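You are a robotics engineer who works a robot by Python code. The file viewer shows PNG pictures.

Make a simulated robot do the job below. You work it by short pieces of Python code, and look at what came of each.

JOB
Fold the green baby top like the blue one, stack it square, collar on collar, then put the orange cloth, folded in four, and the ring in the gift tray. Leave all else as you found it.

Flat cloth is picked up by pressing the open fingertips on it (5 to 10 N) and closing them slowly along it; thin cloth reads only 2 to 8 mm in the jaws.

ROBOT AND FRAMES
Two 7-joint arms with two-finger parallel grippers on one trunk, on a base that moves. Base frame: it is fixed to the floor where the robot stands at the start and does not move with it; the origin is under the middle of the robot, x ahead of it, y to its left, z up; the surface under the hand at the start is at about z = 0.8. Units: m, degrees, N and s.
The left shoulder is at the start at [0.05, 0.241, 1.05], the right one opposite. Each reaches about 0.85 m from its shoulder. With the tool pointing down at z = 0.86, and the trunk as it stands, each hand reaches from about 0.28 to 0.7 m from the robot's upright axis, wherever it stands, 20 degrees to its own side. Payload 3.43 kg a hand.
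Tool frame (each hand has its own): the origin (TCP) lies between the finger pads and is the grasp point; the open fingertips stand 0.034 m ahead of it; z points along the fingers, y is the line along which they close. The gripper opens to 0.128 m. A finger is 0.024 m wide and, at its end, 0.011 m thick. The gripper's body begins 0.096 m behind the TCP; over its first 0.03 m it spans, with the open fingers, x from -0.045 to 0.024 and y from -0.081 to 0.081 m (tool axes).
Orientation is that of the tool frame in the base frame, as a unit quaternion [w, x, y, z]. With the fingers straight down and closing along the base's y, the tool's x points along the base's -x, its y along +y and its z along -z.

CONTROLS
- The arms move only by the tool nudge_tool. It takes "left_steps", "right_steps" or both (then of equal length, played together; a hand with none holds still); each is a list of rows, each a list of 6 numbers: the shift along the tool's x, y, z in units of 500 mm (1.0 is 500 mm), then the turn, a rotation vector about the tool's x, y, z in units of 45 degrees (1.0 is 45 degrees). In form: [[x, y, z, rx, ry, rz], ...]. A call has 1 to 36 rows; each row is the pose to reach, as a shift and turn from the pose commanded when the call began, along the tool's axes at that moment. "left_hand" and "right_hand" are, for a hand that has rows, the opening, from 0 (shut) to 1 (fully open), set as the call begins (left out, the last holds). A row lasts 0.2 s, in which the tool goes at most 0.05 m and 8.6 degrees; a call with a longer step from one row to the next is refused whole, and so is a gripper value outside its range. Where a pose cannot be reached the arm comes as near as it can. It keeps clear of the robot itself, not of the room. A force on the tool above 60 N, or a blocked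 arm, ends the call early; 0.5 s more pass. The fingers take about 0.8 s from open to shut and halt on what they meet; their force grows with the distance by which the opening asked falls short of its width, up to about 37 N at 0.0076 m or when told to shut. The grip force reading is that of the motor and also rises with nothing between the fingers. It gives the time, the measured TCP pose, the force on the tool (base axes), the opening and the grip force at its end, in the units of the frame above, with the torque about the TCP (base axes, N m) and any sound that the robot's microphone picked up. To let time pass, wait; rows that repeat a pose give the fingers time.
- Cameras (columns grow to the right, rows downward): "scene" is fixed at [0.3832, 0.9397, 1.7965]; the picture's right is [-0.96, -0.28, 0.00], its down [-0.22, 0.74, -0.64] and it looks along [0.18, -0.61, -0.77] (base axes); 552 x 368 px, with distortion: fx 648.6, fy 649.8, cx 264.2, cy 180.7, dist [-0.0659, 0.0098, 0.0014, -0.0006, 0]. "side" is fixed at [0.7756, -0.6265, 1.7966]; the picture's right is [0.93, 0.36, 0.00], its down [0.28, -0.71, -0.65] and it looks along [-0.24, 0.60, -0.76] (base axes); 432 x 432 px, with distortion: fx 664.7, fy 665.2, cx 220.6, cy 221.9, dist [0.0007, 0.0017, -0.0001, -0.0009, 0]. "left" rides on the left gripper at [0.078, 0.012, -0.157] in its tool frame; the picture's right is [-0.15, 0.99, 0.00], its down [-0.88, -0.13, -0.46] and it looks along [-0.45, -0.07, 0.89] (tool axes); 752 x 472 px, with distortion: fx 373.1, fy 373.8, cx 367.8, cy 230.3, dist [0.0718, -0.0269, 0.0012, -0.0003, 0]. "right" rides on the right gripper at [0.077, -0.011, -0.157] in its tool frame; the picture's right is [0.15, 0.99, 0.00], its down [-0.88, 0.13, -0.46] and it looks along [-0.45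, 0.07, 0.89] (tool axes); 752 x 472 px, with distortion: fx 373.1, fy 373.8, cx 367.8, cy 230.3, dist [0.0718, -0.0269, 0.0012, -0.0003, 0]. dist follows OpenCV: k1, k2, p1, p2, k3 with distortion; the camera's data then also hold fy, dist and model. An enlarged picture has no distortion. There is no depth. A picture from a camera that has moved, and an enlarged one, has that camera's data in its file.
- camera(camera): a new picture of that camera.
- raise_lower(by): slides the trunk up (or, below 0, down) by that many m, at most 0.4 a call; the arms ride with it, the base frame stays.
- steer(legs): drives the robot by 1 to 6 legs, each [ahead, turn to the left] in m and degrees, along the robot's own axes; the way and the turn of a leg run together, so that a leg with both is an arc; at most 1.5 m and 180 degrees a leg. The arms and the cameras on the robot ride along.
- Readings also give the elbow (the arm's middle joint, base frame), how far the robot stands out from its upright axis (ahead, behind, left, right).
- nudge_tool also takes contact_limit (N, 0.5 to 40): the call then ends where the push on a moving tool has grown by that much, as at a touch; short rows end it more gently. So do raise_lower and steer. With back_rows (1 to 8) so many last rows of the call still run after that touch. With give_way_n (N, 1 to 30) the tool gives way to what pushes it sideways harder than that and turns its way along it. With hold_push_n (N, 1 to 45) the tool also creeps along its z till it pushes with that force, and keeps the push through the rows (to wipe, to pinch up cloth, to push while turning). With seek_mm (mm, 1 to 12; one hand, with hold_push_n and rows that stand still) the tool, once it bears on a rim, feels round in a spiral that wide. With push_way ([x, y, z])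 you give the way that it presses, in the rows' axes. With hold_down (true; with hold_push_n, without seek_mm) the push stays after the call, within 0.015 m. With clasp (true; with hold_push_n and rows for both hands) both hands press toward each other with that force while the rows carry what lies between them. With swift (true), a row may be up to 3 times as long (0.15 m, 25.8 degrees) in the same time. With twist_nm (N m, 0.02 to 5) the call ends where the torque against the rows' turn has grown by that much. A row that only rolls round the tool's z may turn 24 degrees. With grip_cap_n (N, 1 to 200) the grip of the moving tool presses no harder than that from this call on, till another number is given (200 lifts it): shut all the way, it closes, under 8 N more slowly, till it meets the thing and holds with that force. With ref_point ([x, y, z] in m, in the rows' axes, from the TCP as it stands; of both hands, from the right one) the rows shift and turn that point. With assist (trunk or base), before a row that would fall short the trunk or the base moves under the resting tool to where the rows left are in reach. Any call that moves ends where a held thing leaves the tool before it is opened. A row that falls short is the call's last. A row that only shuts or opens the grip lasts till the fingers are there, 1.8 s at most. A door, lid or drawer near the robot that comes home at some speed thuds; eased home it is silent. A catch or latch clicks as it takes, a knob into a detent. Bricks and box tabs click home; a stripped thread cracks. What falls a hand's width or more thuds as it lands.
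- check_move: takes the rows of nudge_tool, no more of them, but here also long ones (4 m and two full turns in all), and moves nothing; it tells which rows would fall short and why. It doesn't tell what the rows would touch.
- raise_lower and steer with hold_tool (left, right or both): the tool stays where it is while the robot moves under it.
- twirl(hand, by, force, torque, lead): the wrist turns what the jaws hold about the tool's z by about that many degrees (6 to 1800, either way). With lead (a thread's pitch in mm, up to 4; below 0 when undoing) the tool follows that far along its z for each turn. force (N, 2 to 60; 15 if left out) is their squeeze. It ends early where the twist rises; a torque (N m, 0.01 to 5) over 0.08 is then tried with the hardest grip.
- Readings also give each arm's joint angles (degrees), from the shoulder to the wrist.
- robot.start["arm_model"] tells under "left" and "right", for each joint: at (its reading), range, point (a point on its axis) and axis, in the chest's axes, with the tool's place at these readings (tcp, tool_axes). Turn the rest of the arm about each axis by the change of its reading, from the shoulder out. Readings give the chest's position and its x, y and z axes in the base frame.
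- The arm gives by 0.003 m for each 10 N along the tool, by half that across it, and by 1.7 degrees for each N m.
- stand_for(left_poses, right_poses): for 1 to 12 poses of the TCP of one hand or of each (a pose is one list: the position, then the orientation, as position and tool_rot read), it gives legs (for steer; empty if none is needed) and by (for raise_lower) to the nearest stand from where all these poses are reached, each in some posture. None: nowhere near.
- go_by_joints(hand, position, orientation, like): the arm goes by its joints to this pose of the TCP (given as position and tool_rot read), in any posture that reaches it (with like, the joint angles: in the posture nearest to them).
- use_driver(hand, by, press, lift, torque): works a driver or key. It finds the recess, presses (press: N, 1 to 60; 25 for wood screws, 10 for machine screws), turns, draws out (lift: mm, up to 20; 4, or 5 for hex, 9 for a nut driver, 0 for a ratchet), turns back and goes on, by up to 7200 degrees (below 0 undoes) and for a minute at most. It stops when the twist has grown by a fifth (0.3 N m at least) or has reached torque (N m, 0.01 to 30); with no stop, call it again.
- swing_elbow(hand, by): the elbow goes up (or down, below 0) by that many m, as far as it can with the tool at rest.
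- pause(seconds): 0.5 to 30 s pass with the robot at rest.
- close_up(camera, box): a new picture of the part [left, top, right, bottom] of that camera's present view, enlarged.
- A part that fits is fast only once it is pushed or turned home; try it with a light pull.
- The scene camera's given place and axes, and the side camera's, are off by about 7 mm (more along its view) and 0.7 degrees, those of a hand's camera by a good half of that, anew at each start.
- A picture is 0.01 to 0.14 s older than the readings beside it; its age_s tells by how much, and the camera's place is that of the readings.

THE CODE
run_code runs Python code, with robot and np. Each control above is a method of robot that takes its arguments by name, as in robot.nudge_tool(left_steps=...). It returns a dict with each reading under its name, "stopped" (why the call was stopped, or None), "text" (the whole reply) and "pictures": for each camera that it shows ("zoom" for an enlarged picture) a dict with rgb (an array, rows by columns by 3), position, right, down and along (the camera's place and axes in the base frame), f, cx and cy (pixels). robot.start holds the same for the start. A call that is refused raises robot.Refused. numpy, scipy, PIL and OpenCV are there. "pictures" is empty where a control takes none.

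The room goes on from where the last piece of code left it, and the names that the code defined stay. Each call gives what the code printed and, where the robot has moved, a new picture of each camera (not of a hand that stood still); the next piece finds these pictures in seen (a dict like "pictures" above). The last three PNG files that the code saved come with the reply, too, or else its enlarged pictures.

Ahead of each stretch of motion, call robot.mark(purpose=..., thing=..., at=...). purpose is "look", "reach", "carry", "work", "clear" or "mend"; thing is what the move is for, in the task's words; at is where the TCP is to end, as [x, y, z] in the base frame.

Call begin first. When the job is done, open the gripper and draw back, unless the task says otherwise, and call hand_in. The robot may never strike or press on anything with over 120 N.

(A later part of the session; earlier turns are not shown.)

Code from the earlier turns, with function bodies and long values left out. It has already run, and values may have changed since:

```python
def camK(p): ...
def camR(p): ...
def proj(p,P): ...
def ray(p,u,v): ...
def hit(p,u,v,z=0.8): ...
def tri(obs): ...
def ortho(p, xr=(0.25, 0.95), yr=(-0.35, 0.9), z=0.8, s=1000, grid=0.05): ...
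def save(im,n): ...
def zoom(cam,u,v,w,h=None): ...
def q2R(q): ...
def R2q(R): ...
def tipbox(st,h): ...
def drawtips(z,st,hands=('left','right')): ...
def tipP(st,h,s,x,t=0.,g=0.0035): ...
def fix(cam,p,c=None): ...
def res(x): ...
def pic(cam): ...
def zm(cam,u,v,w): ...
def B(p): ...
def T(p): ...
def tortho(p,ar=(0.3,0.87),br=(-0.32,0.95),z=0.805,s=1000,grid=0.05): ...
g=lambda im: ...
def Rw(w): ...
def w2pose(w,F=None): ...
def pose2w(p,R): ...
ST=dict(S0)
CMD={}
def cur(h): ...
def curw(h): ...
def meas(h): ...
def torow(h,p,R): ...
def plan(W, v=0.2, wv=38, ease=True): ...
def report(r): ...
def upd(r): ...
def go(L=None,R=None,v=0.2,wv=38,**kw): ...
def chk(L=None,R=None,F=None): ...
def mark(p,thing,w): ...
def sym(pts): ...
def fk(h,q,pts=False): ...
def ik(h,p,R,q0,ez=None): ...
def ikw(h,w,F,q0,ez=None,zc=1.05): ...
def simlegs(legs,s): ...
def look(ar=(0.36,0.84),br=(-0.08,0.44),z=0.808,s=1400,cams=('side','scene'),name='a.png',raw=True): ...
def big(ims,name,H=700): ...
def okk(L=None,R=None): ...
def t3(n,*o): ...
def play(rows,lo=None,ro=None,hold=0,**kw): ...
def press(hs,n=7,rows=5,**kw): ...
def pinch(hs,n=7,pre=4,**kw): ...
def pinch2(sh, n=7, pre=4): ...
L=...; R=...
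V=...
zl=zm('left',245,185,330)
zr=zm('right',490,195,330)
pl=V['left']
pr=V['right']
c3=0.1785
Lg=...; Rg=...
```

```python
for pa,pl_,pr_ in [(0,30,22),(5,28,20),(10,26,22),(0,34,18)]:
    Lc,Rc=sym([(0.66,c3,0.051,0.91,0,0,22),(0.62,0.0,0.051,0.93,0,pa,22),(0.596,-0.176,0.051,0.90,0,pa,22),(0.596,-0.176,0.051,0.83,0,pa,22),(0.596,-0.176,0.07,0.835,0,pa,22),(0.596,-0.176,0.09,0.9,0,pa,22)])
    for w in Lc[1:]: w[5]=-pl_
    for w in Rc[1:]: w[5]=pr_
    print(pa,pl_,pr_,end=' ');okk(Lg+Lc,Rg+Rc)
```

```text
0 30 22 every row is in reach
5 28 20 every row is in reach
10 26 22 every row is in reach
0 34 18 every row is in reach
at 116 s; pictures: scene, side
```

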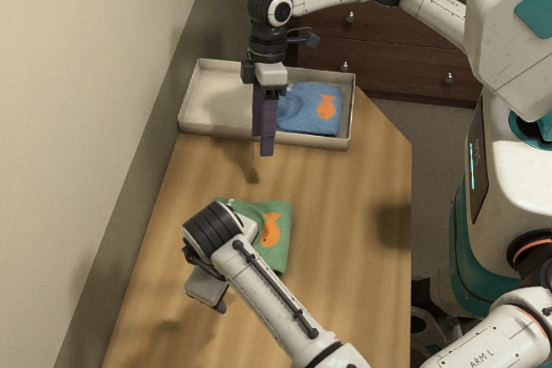

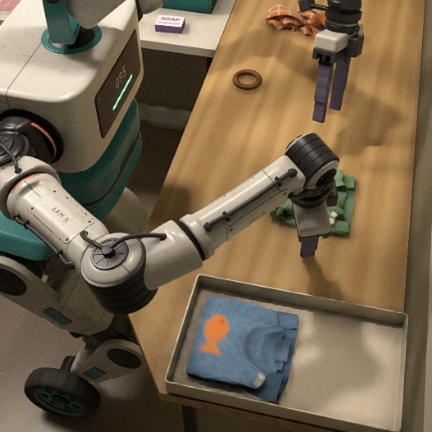

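```python
Lg,Rg=sym([(0.665,c3,0.10,0.868,0,0,22),(0.665,c3,0.071,0.84,0,0,22),(0.665,c3,0.068,0.817,0,0,22)])
if okk(Lg,Rg):
    mark('reach','green baby top',Lg[-1])
    r=go(Lg,Rg,v=0.13,lo=0.04,ro=0.04)
    save(np.hstack([zm('left',375,190,400)['rgb'],zm('right',360,190,400)['rgb']]),'a.png')
```

```text
every row is in reach
t=118.2 stop=None
 left w=[0.665, 0.246, 0.817, -0.137, -0.123, -22.3] F=[-0.3, 2.9, -0.1] open=0.0401 g=0.0 j=[97, 38, -97, 87, 111, -71, 46]
 right w=[0.664, 0.111, 0.817, 0.329, -0.107, 21.965] F=[0.2, 1.6, 1.6] open=0.0396 g=0.0 j=[93, 27, -91, 81, 106, -73, 51] 
  left joints allow a turn about the tool's z of: [220.0, -130.0] | right joints allow a turn about the tool's z of: [150.0, -220.0]
at 118 s; pictures: scene, right, left, side, a.png
```

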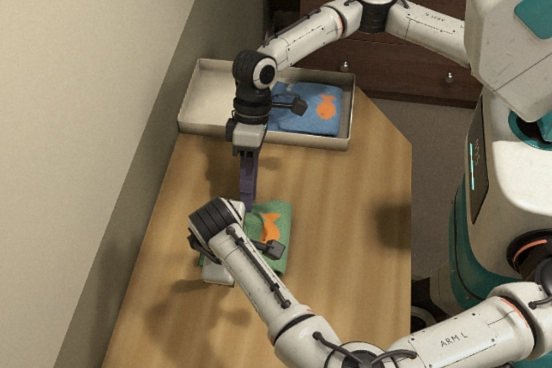

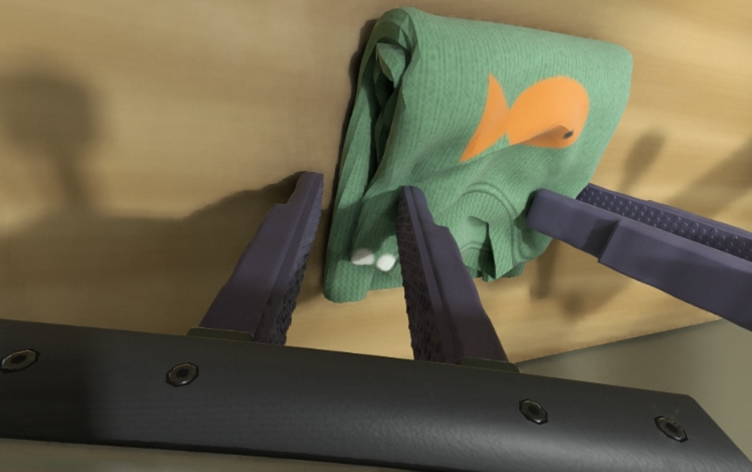

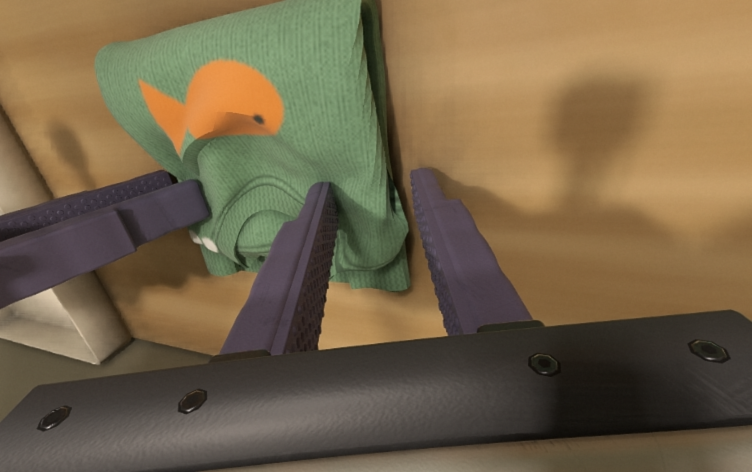

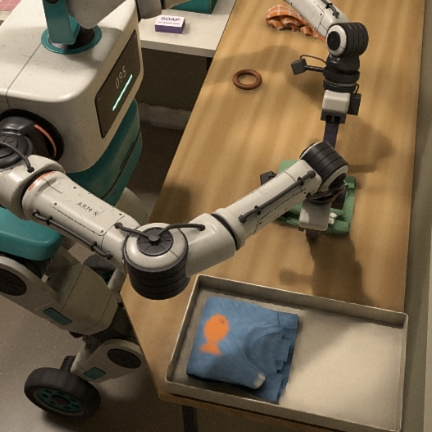

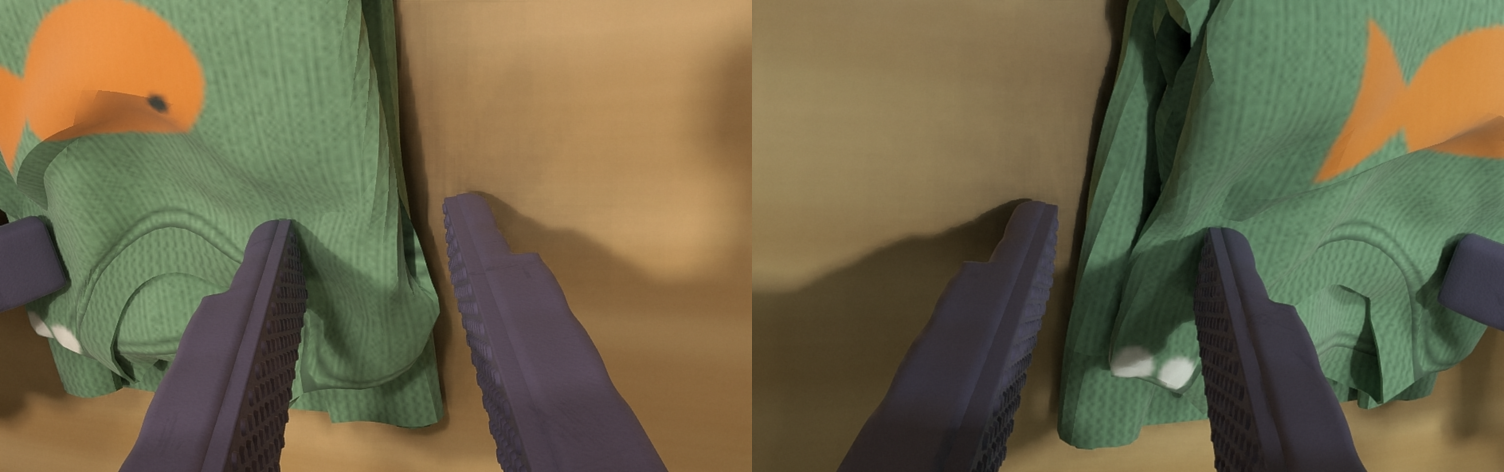

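```python
r=press(['left','right'],5,4)
a={}
for h,s in (('left',-1),('right',1)):
    Rc=q2R(ST[h+'_tool_rot']);d=Rc.T@B([0,s*0.016,-0.0045])/0.5
    a[h+'_steps']=[[float(x) for x in d*f]+[0.,0.,0.] for f in (0.1,0.4,0.75,1,1,1,1)];a[h+'_hand']=0
r=upd(robot.nudge_tool(**a,grip_cap_n=30));CMD.clear()
save(np.hstack([zm('left',375,190,400)['rgb'],zm('right',360,190,400)['rgb']]),'a.png')
```

```text
t=119.4 stop=None
 left w=[0.665, 0.244, 0.812, -0.137, -0.123, -22.3] F=[0.1, 2.2, -0.9] open=0.0401 g=0.1 j=[96, 38, -97, 87, 110, -71, 46]
 right w=[0.664, 0.112, 0.812, 0.212, -0.208, 21.862] F=[-1.6, -1.8, 5.1] open=0.0396 g=0.1 j=[92, 26, -91, 81, 106, -73, 51] 
  left_mean force: [-1.17, 2.09, -0.35] | right_mean force: [-0.25, 0.73, 2.78] | left joints allow a turn about the tool's z of: [220.0, -130.0] | right joints allow a turn about the tool's z of: [150.0, -220.0]
t=121.5 stop=None
 left w=[0.664, 0.228, 0.81, -0.362, 0.046, -22.566] F=[-1.1, 1.9, 3.6] open=0.0070 g=29.2 j=[96, 36, -97, 86, 110, -70, 48]
 right w=[0.665, 0.131, 0.809, 0.329, 0.484, 22.15] F=[-0.7, 1.4, 8.4] open=0.0075 g=30.0 j=[92, 24, -91, 80, 104, -72, 53] 
  left_mean force: [-1.25, 1.49, 3.31] | right_mean force: [0.85, 0.63, 8.83] | left joints allow a turn about the tool's z of: [220.0, -150.0] | right joints allow a turn about the tool's z of: [120.0, -220.0]
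at 122 s; pictures: scene, right, left, side, a.png
```

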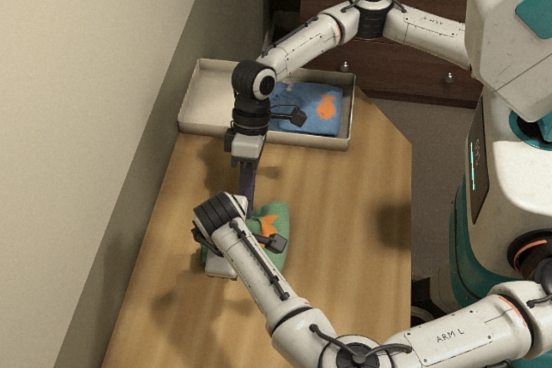

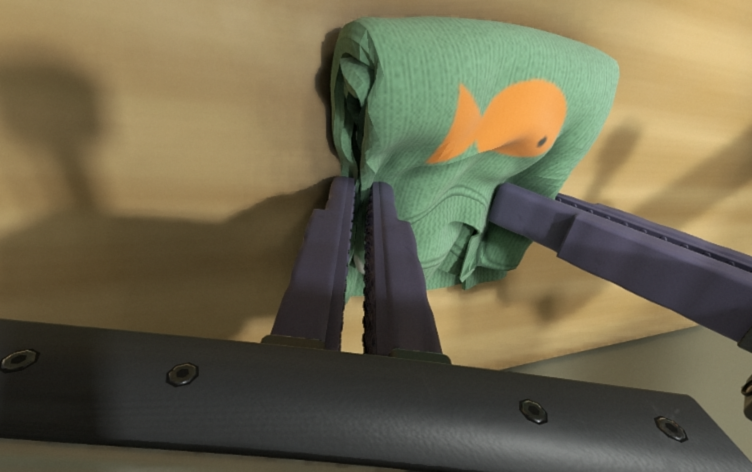

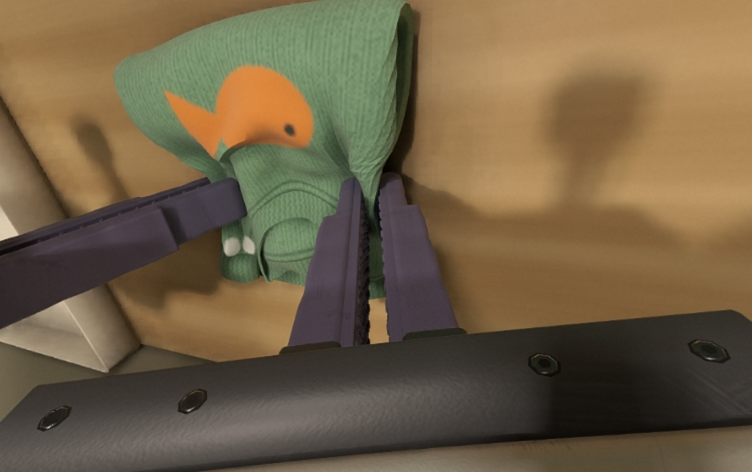

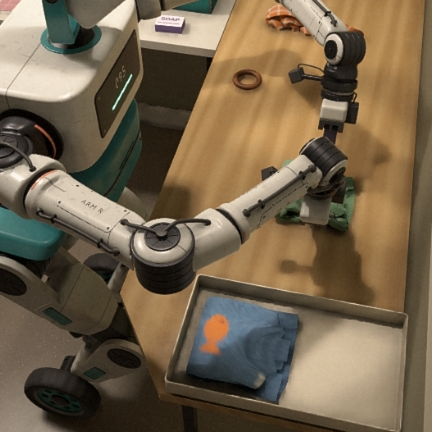

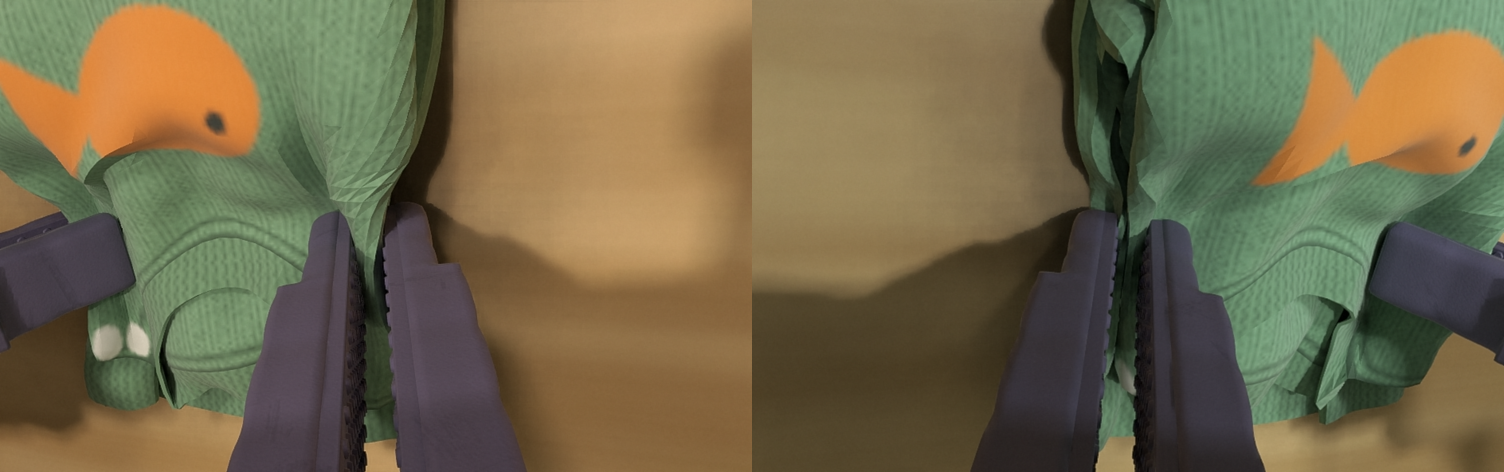

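```python
def sym2(pts,pl_,pr_):
    L,R=sym(pts)
    for w,x in zip(L,pl_): w[5]=-x
    for w,x in zip(R,pr_): w[5]=x
    return L,R
L,R=sym2([(0.664,0.1795,0.050,0.85,0,0,0),(0.655,0.15,0.052,0.905,0,0,0)],[25,29],[24,26])
if okk(L,R):
    mark('carry','green baby top',[0.596,-0.125,0.83,0,0,-30])
    r=go(L,R,v=0.09)
    big([zm('side',310,195,150)['rgb'],zm('scene',250,210,200)['rgb']],'b.png',600)
```

```text
every row is in reach
t=123.7 stop=None
 left w=[0.655, 0.202, 0.902, 0.207, -0.022, -28.566] F=[-1.3, 1.6, -1.3] open=0.0068 g=27.9 j=[101, 36, -90, 87, 117, -74, 51]
 right w=[0.655, 0.097, 0.902, -0.205, -0.566, 25.415] F=[0.9, 1.0, 1.3] open=0.0070 g=28.6 j=[98, 31, -85, 82, 112, -80, 52] 
  left joints allow a turn about the tool's z of: [220.0, -140.0] | right joints allow a turn about the tool's z of: [140.0, -220.0]
at 124 s; pictures: scene, right, left, side, b.png
```

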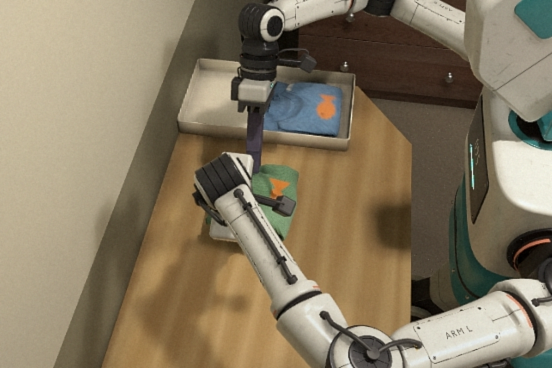

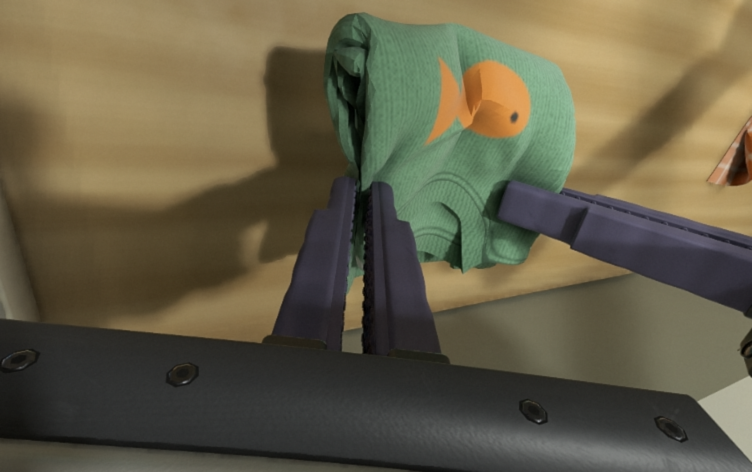

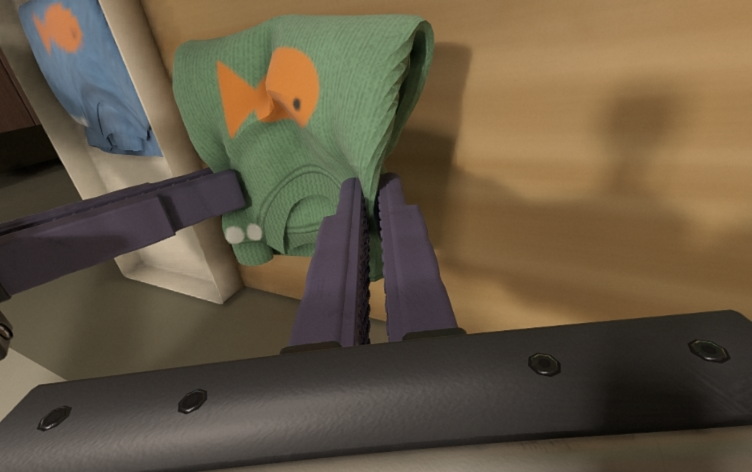

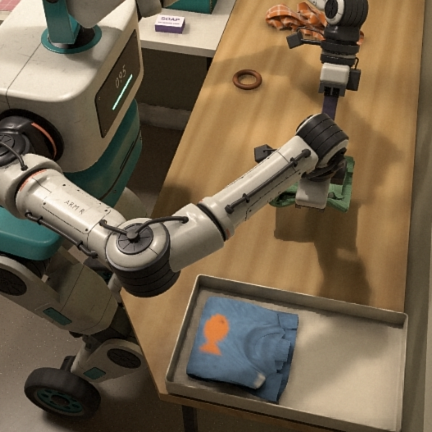

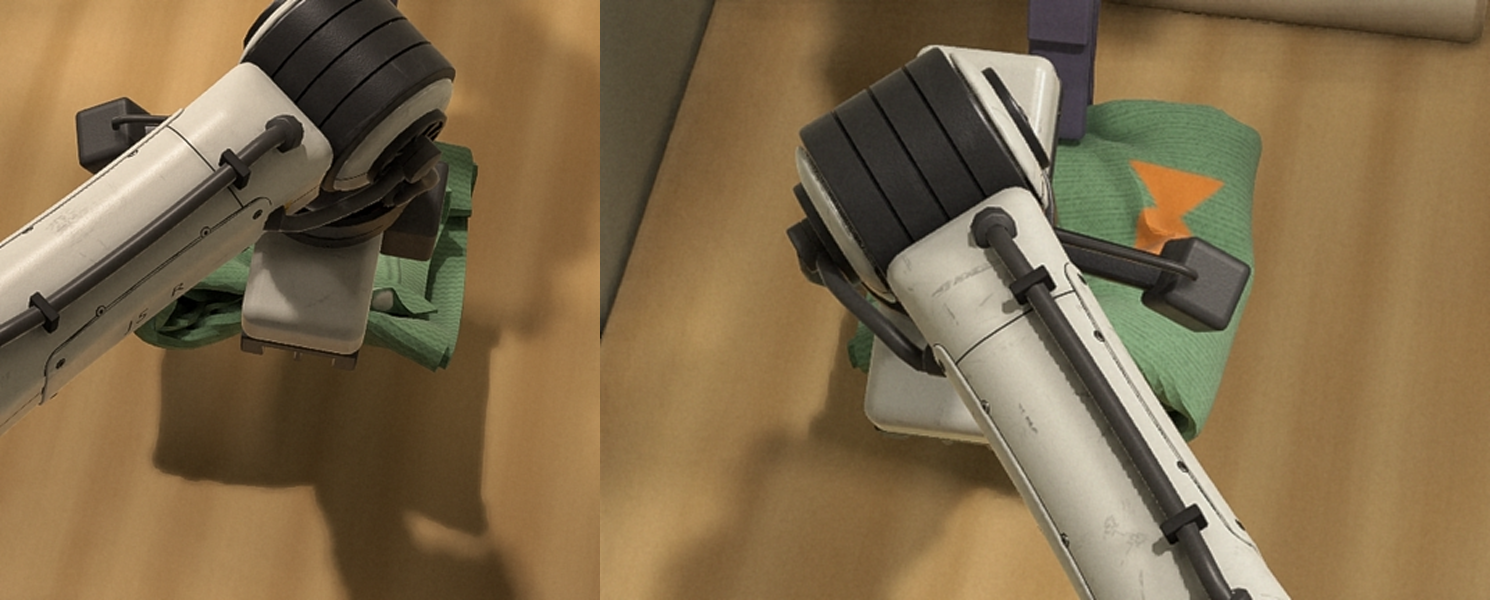

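```python
L,R=sym2([(0.63,0.0,0.053,0.912,0,0,0),(0.60,-0.14,0.053,0.905,0,0,0),(0.596,-0.176,0.053,0.875,0,0,0)],[30,31,31],[26,26,26])
if okk(L,R):
    r=go(L,R,v=0.14)
    V=look(cams=('side','scene','left','right'),br=(-0.32,-0.03),ar=(0.45,0.74),s=2000,z=0.87)
    big([zm('side',245,335,170)['rgb'],zm('scene',300,100,180)['rgb']],'b.png',600)
```

```text
every row is in reach
t=129.7 stop=None
 left w=[0.596, -0.123, 0.875, -0.105, -0.268, -30.929] F=[-1.7, 2.4, 0.0] open=0.0068 g=28.4 j=[100, -13, -94, 58, 112, -61, 70]
 right w=[0.597, -0.229, 0.873, 0.156, 0.087, 25.944] F=[1.2, 2.0, 1.1] open=0.0070 g=28.3 j=[96, 71, -87, 82, 116, -94, 13] 
  left joints allow a turn about the tool's z of: [240.0, -110.0] | right joints allow a turn about the tool's z of: [160.0, -180.0]
at 131 s; pictures: scene, right, left, side, a.png, b.png
```

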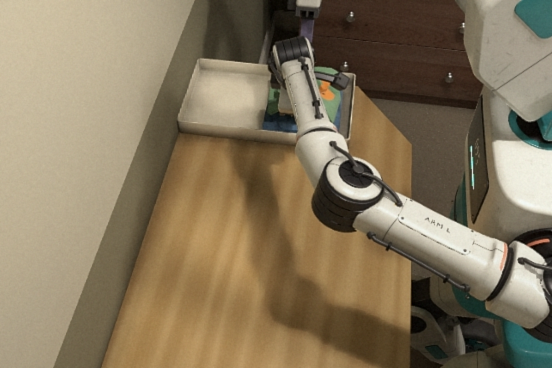

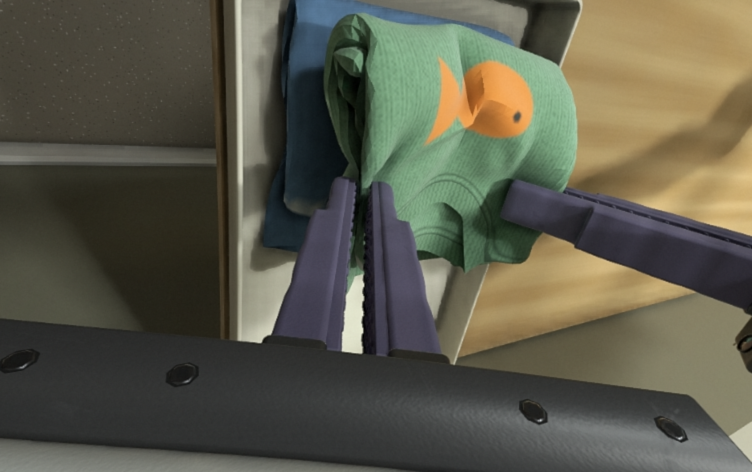

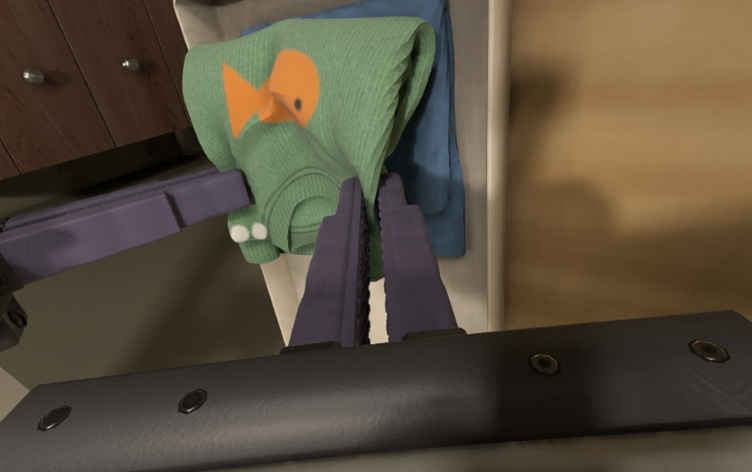

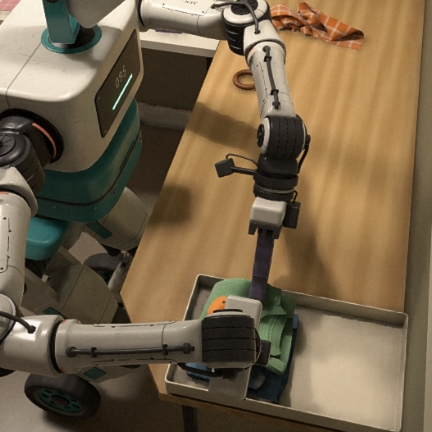

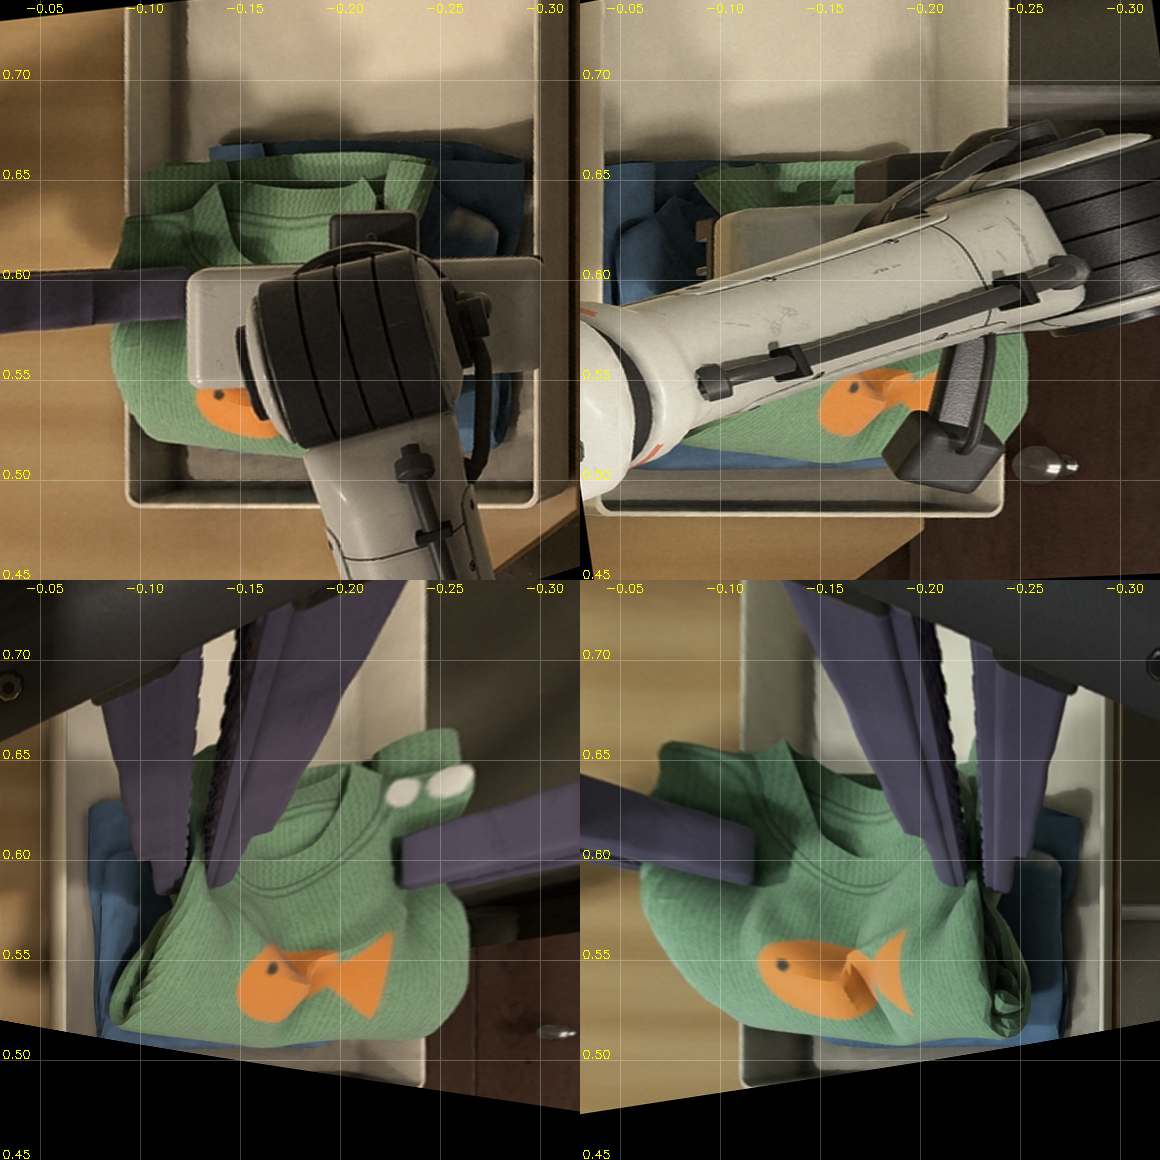

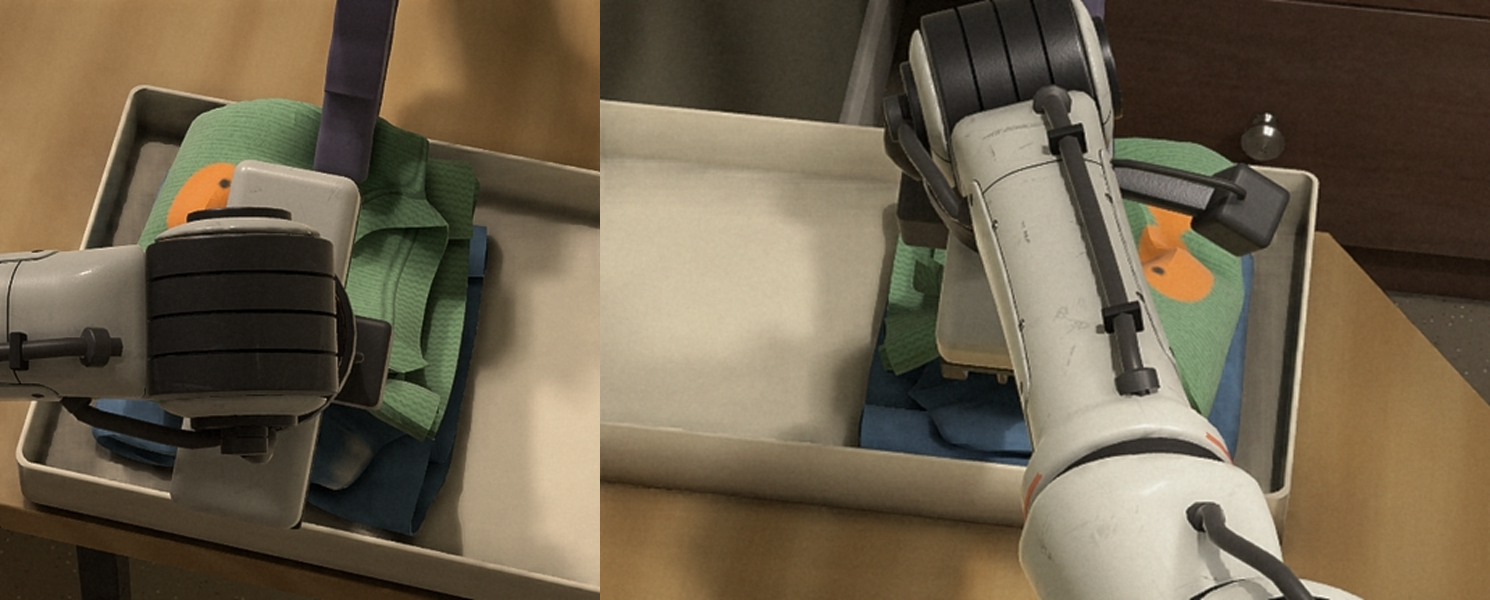

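```python
L,R=sym2([(0.596,-0.176,0.054,0.832,0,0,0)],[31],[26])
r=go(L,R,v=0.05)
if max(T(r['left_ft_force'])[2],T(r['right_ft_force'])[2])<12:
    L,R=sym2([(0.596,-0.176,0.058,0.836,0,0,0),(0.596,-0.176,0.071,0.846,0,0,0),(0.596,-0.176,0.092,0.872,0,0,0),(0.58,-0.176,0.13,0.92,0,0,0)],[31,31,31,28],[26,26,26,22])
    if okk(L,R):
        mark('clear','green baby top',L[-1])
        rows=plan({'left':L,'right':R},v=0.08)
        r=play({h:[curw(h)+[0,0,0.002,0,0,0]]*2+l for h,l in rows.items()},lo=0.026,ro=0.026)
V=look(cams=('side','scene','left','right'),br=(-0.32,-0.03),ar=(0.45,0.74),s=2000,z=0.84)
big([zm('side',245,335,170)['rgb'],zm('scene',300,100,180)['rgb']],'b.png',600)
```

```text
t=134.8 stop=None
 left w=[0.597, -0.122, 0.836, -0.215, 0.346, -31.671] F=[-3.0, 2.3, 5.9] open=0.0070 g=28.5 j=[96, -12, -96, 61, 108, -56, 70]
 right w=[0.596, -0.229, 0.837, 0.281, 0.313, 26.287] F=[0.7, -0.7, 11.7] open=0.0070 g=28.9 j=[92, 72, -87, 82, 116, -89, 10] 
  left joints allow a turn about the tool's z of: [240.0, -110.0] | right joints allow a turn about the tool's z of: [160.0, -180.0]
every row is in reach
t=137.5 stop=None
 left w=[0.58, -0.048, 0.918, 0.425, -0.143, -27.714] F=[-0.9, 1.9, -0.4] open=0.0258 g=0.0 j=[106, 0, -92, 75, 113, -66, 76]
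 right w=[0.58, -0.306, 0.916, -0.486, -0.181, 21.993] F=[-0.7, 0.9, 1.1] open=0.0258 g=0.0 j=[101, 71, -83, 71, 111, -107, 6] 
  left joints allow a turn about the tool's z of: [250.0, -120.0] | right joints allow a turn about the tool's z of: [160.0, -180.0]
at 138 s; pictures: scene, right, left, side, a.png, b.png
```

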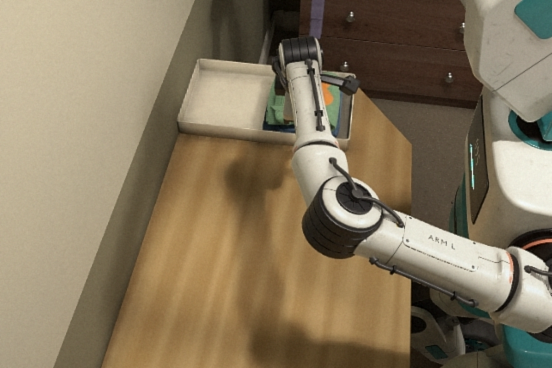

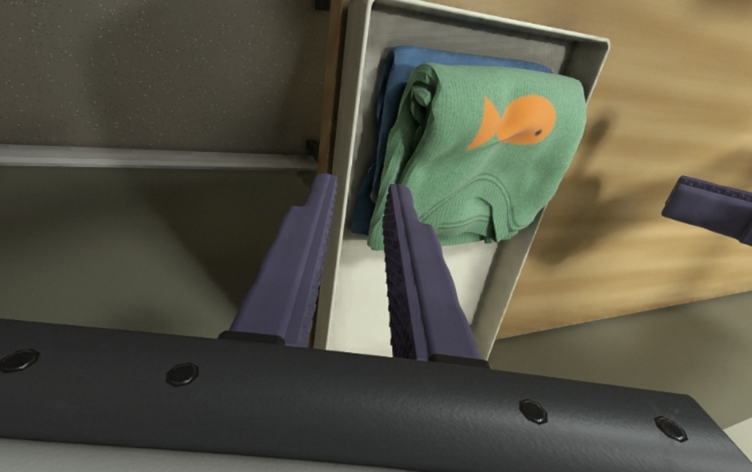

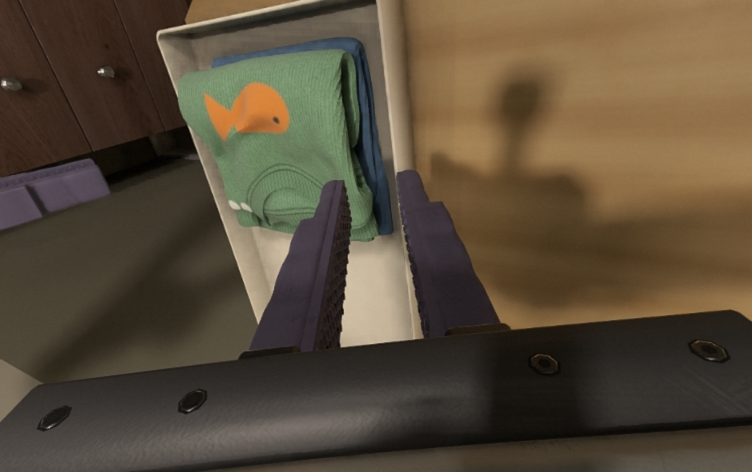

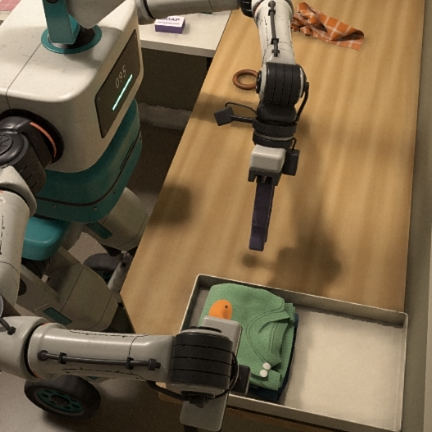

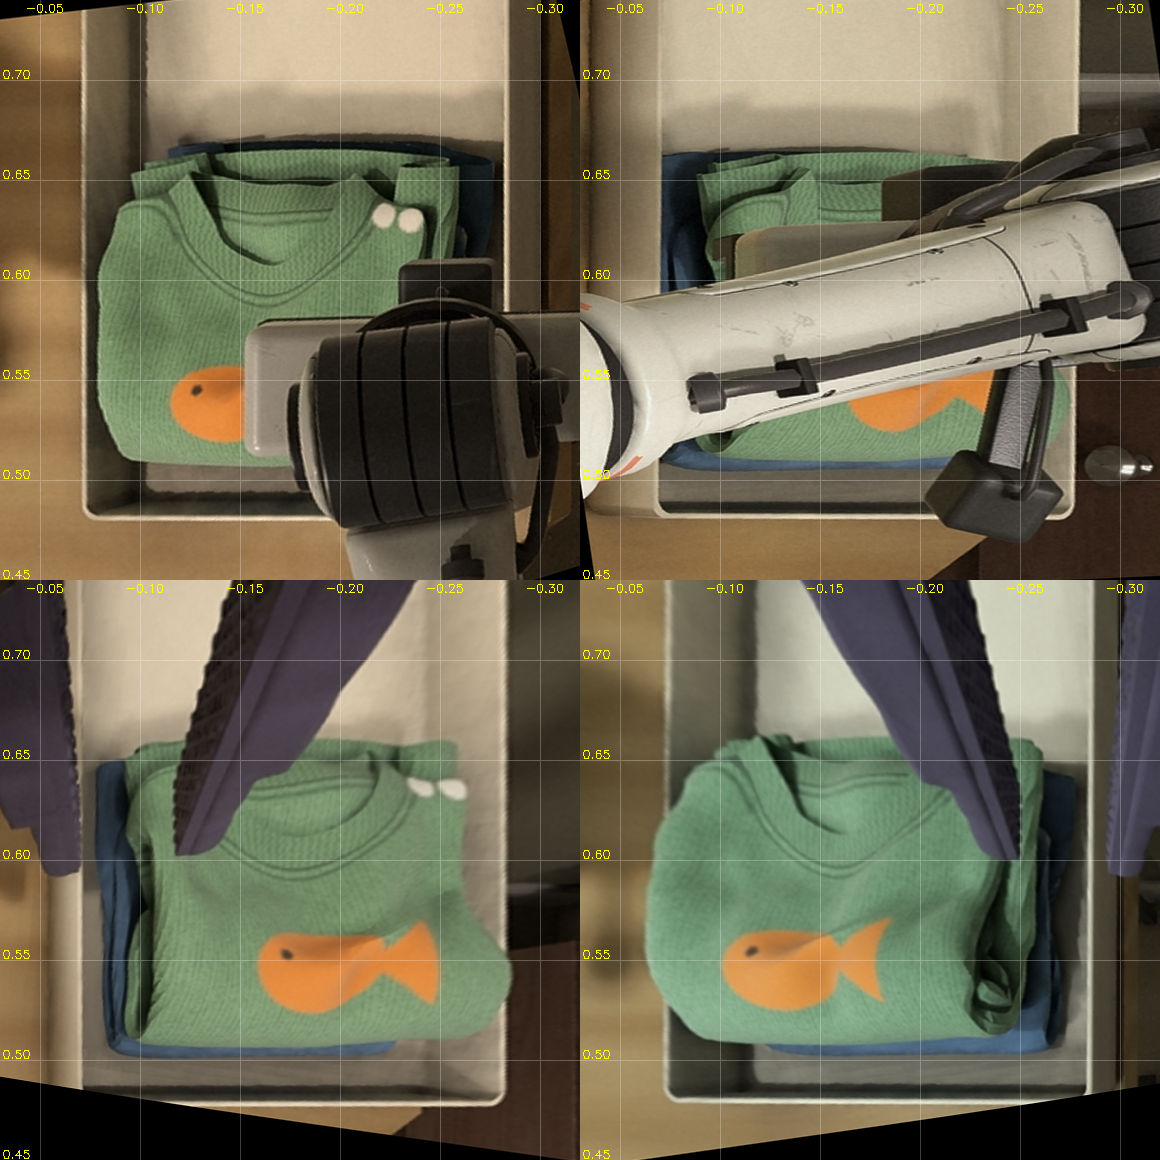

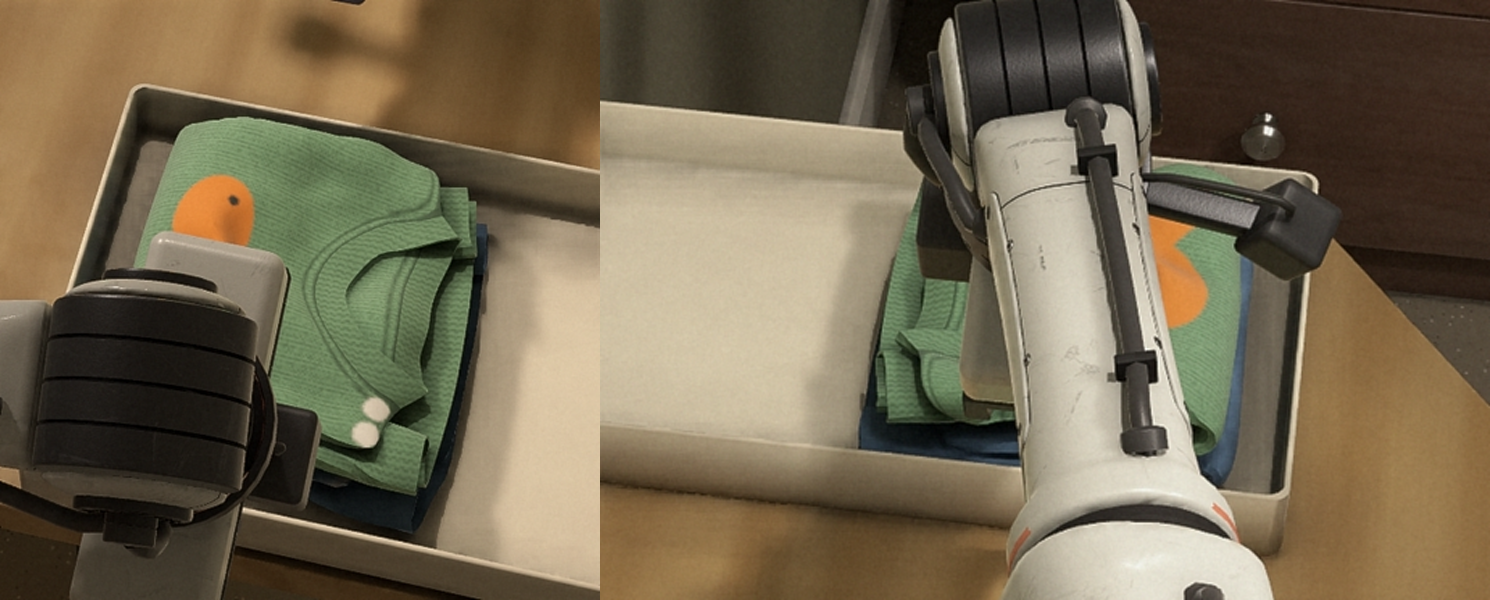

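```python
pl=V['left'];pr=V['right']
t3('eye',(pl,276,120),(pr,538,132));t3('tail1',(pl,204,93),(pr,486,96));t3('tail2',(pl,223,141),(pr,467,150))
zo=zm('side',315,30,110)
print(zo['f'],zo['cx'],zo['cy'])
big([zo['rgb']],'b.png',1000)
save(tortho(zo,(0.40,0.74),(0.66,0.94),0.81,3000),'a.png')
```

```text
eye [ 0.5477 -0.1467  0.869 ] [0.0005, 0.0005]
tail1 [ 0.5255 -0.2065  0.8727] [0.0005, 0.0005]
tail2 [ 0.5628 -0.2074  0.8692] [0.0006, 0.0006]
2607.3 -154.7 870.2
at 138 s; pictures: b.png, a.png
```

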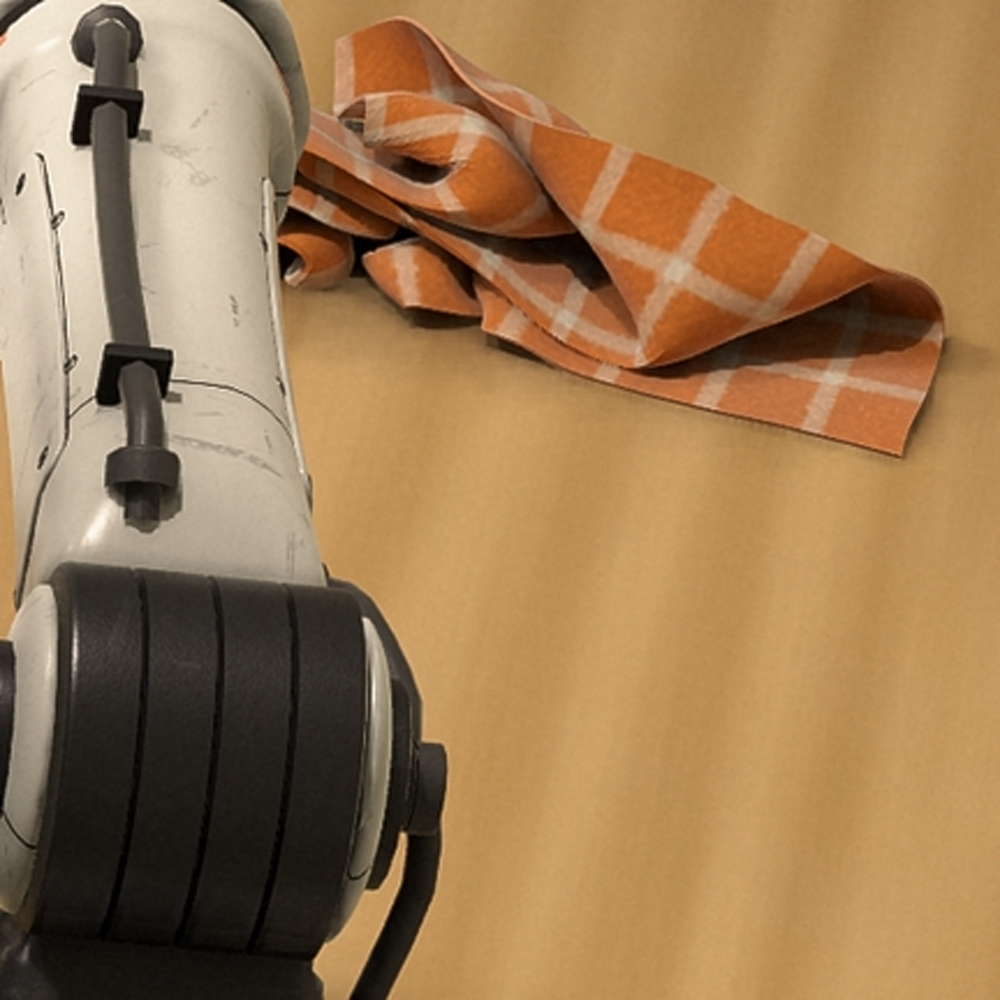

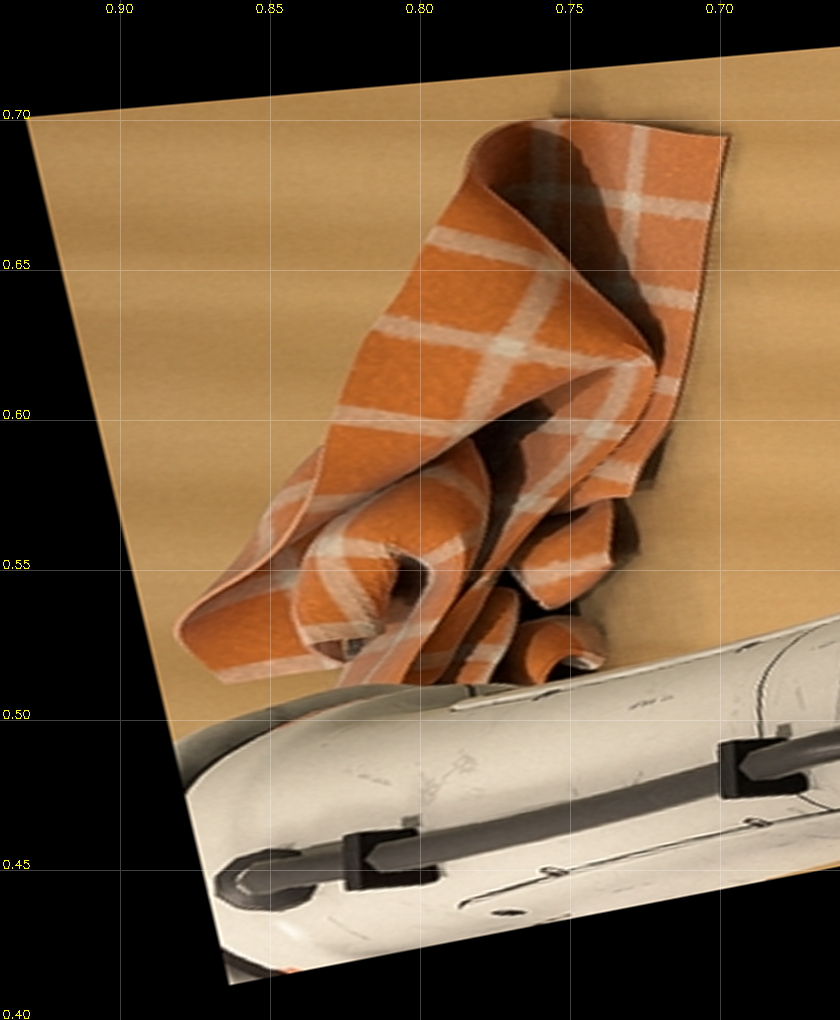

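```python
R=[[0.55,-0.23,0.915,0,0,10],[0.533,-0.178,0.885,0,0,0],[0.533,-0.178,0.843,0,0,0]]
L=[[0.58,0.10,0.94,-10,0,-18],[0.59,0.27,0.95,-22,0,-8],[0.60,0.40,0.95,-35,0,0]]
R2=[[0.533,-0.178,0.885,0,0,0],[0.52,-0.13,0.93,15,0,0],[0.47,-0.06,0.95,40,0,0]]
L2=[[0.61,0.52,0.95,-45,0,0],[0.62,0.62,0.945,-55,0,0],[0.63,0.68,0.94,-60,0,0]]
if okk(L+L2,R+R2):
    mark('work','green baby top',R[-1])
    r=go(L,R,v=0.2,ro=0.085,lo=0.028)
    mark('reach','orange cloth',L2[-1])
    r=go(L2,R2,v=0.18)
    zs=zm('side',245,345,140);zc=zm('scene',300,100,140)
    big([zs['rgb'],zc['rgb']],'b.png',600)
```

```text
every row is in reach
t=140.5 stop=None
 left w=[0.6, 0.401, 0.952, -35.134, -0.171, 0.191] F=[1.0, 2.3, 0.7] open=0.0289 g=0.1 j=[116, 49, -94, 96, 108, -104, 15]
 right w=[0.533, -0.178, 0.845, 0.061, 0.122, 0.106] F=[-0.5, 0.2, 6.5] open=0.0848 g=0.0 j=[98, 69, -87, 115, 97, -98, 45] 
  left joints allow a turn about the tool's z of: [190.0, -160.0] | right joints allow a turn about the tool's z of: [120.0, -210.0]
t=143.2 stop=None
 left w=[0.631, 0.679, 0.94, -59.998, 0.095, -0.064] F=[-1.0, 0.5, 0.1] open=0.0289 g=0.0 j=[115, 63, -98, 62, 93, -108, -60]
 right w=[0.469, -0.06, 0.947, 40.318, -0.22, -0.063] F=[-1.6, -0.3, 1.2] open=0.0850 g=0.2 j=[112, 53, -81, 122, 117, -105, 32] 
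  left joints allow a turn about the tool's z of: [110.0, -230.0] | right joints allow a turn about the tool's z of: [160.0, -210.0]
at 143 s; pictures: scene, right, left, side, b.png
```

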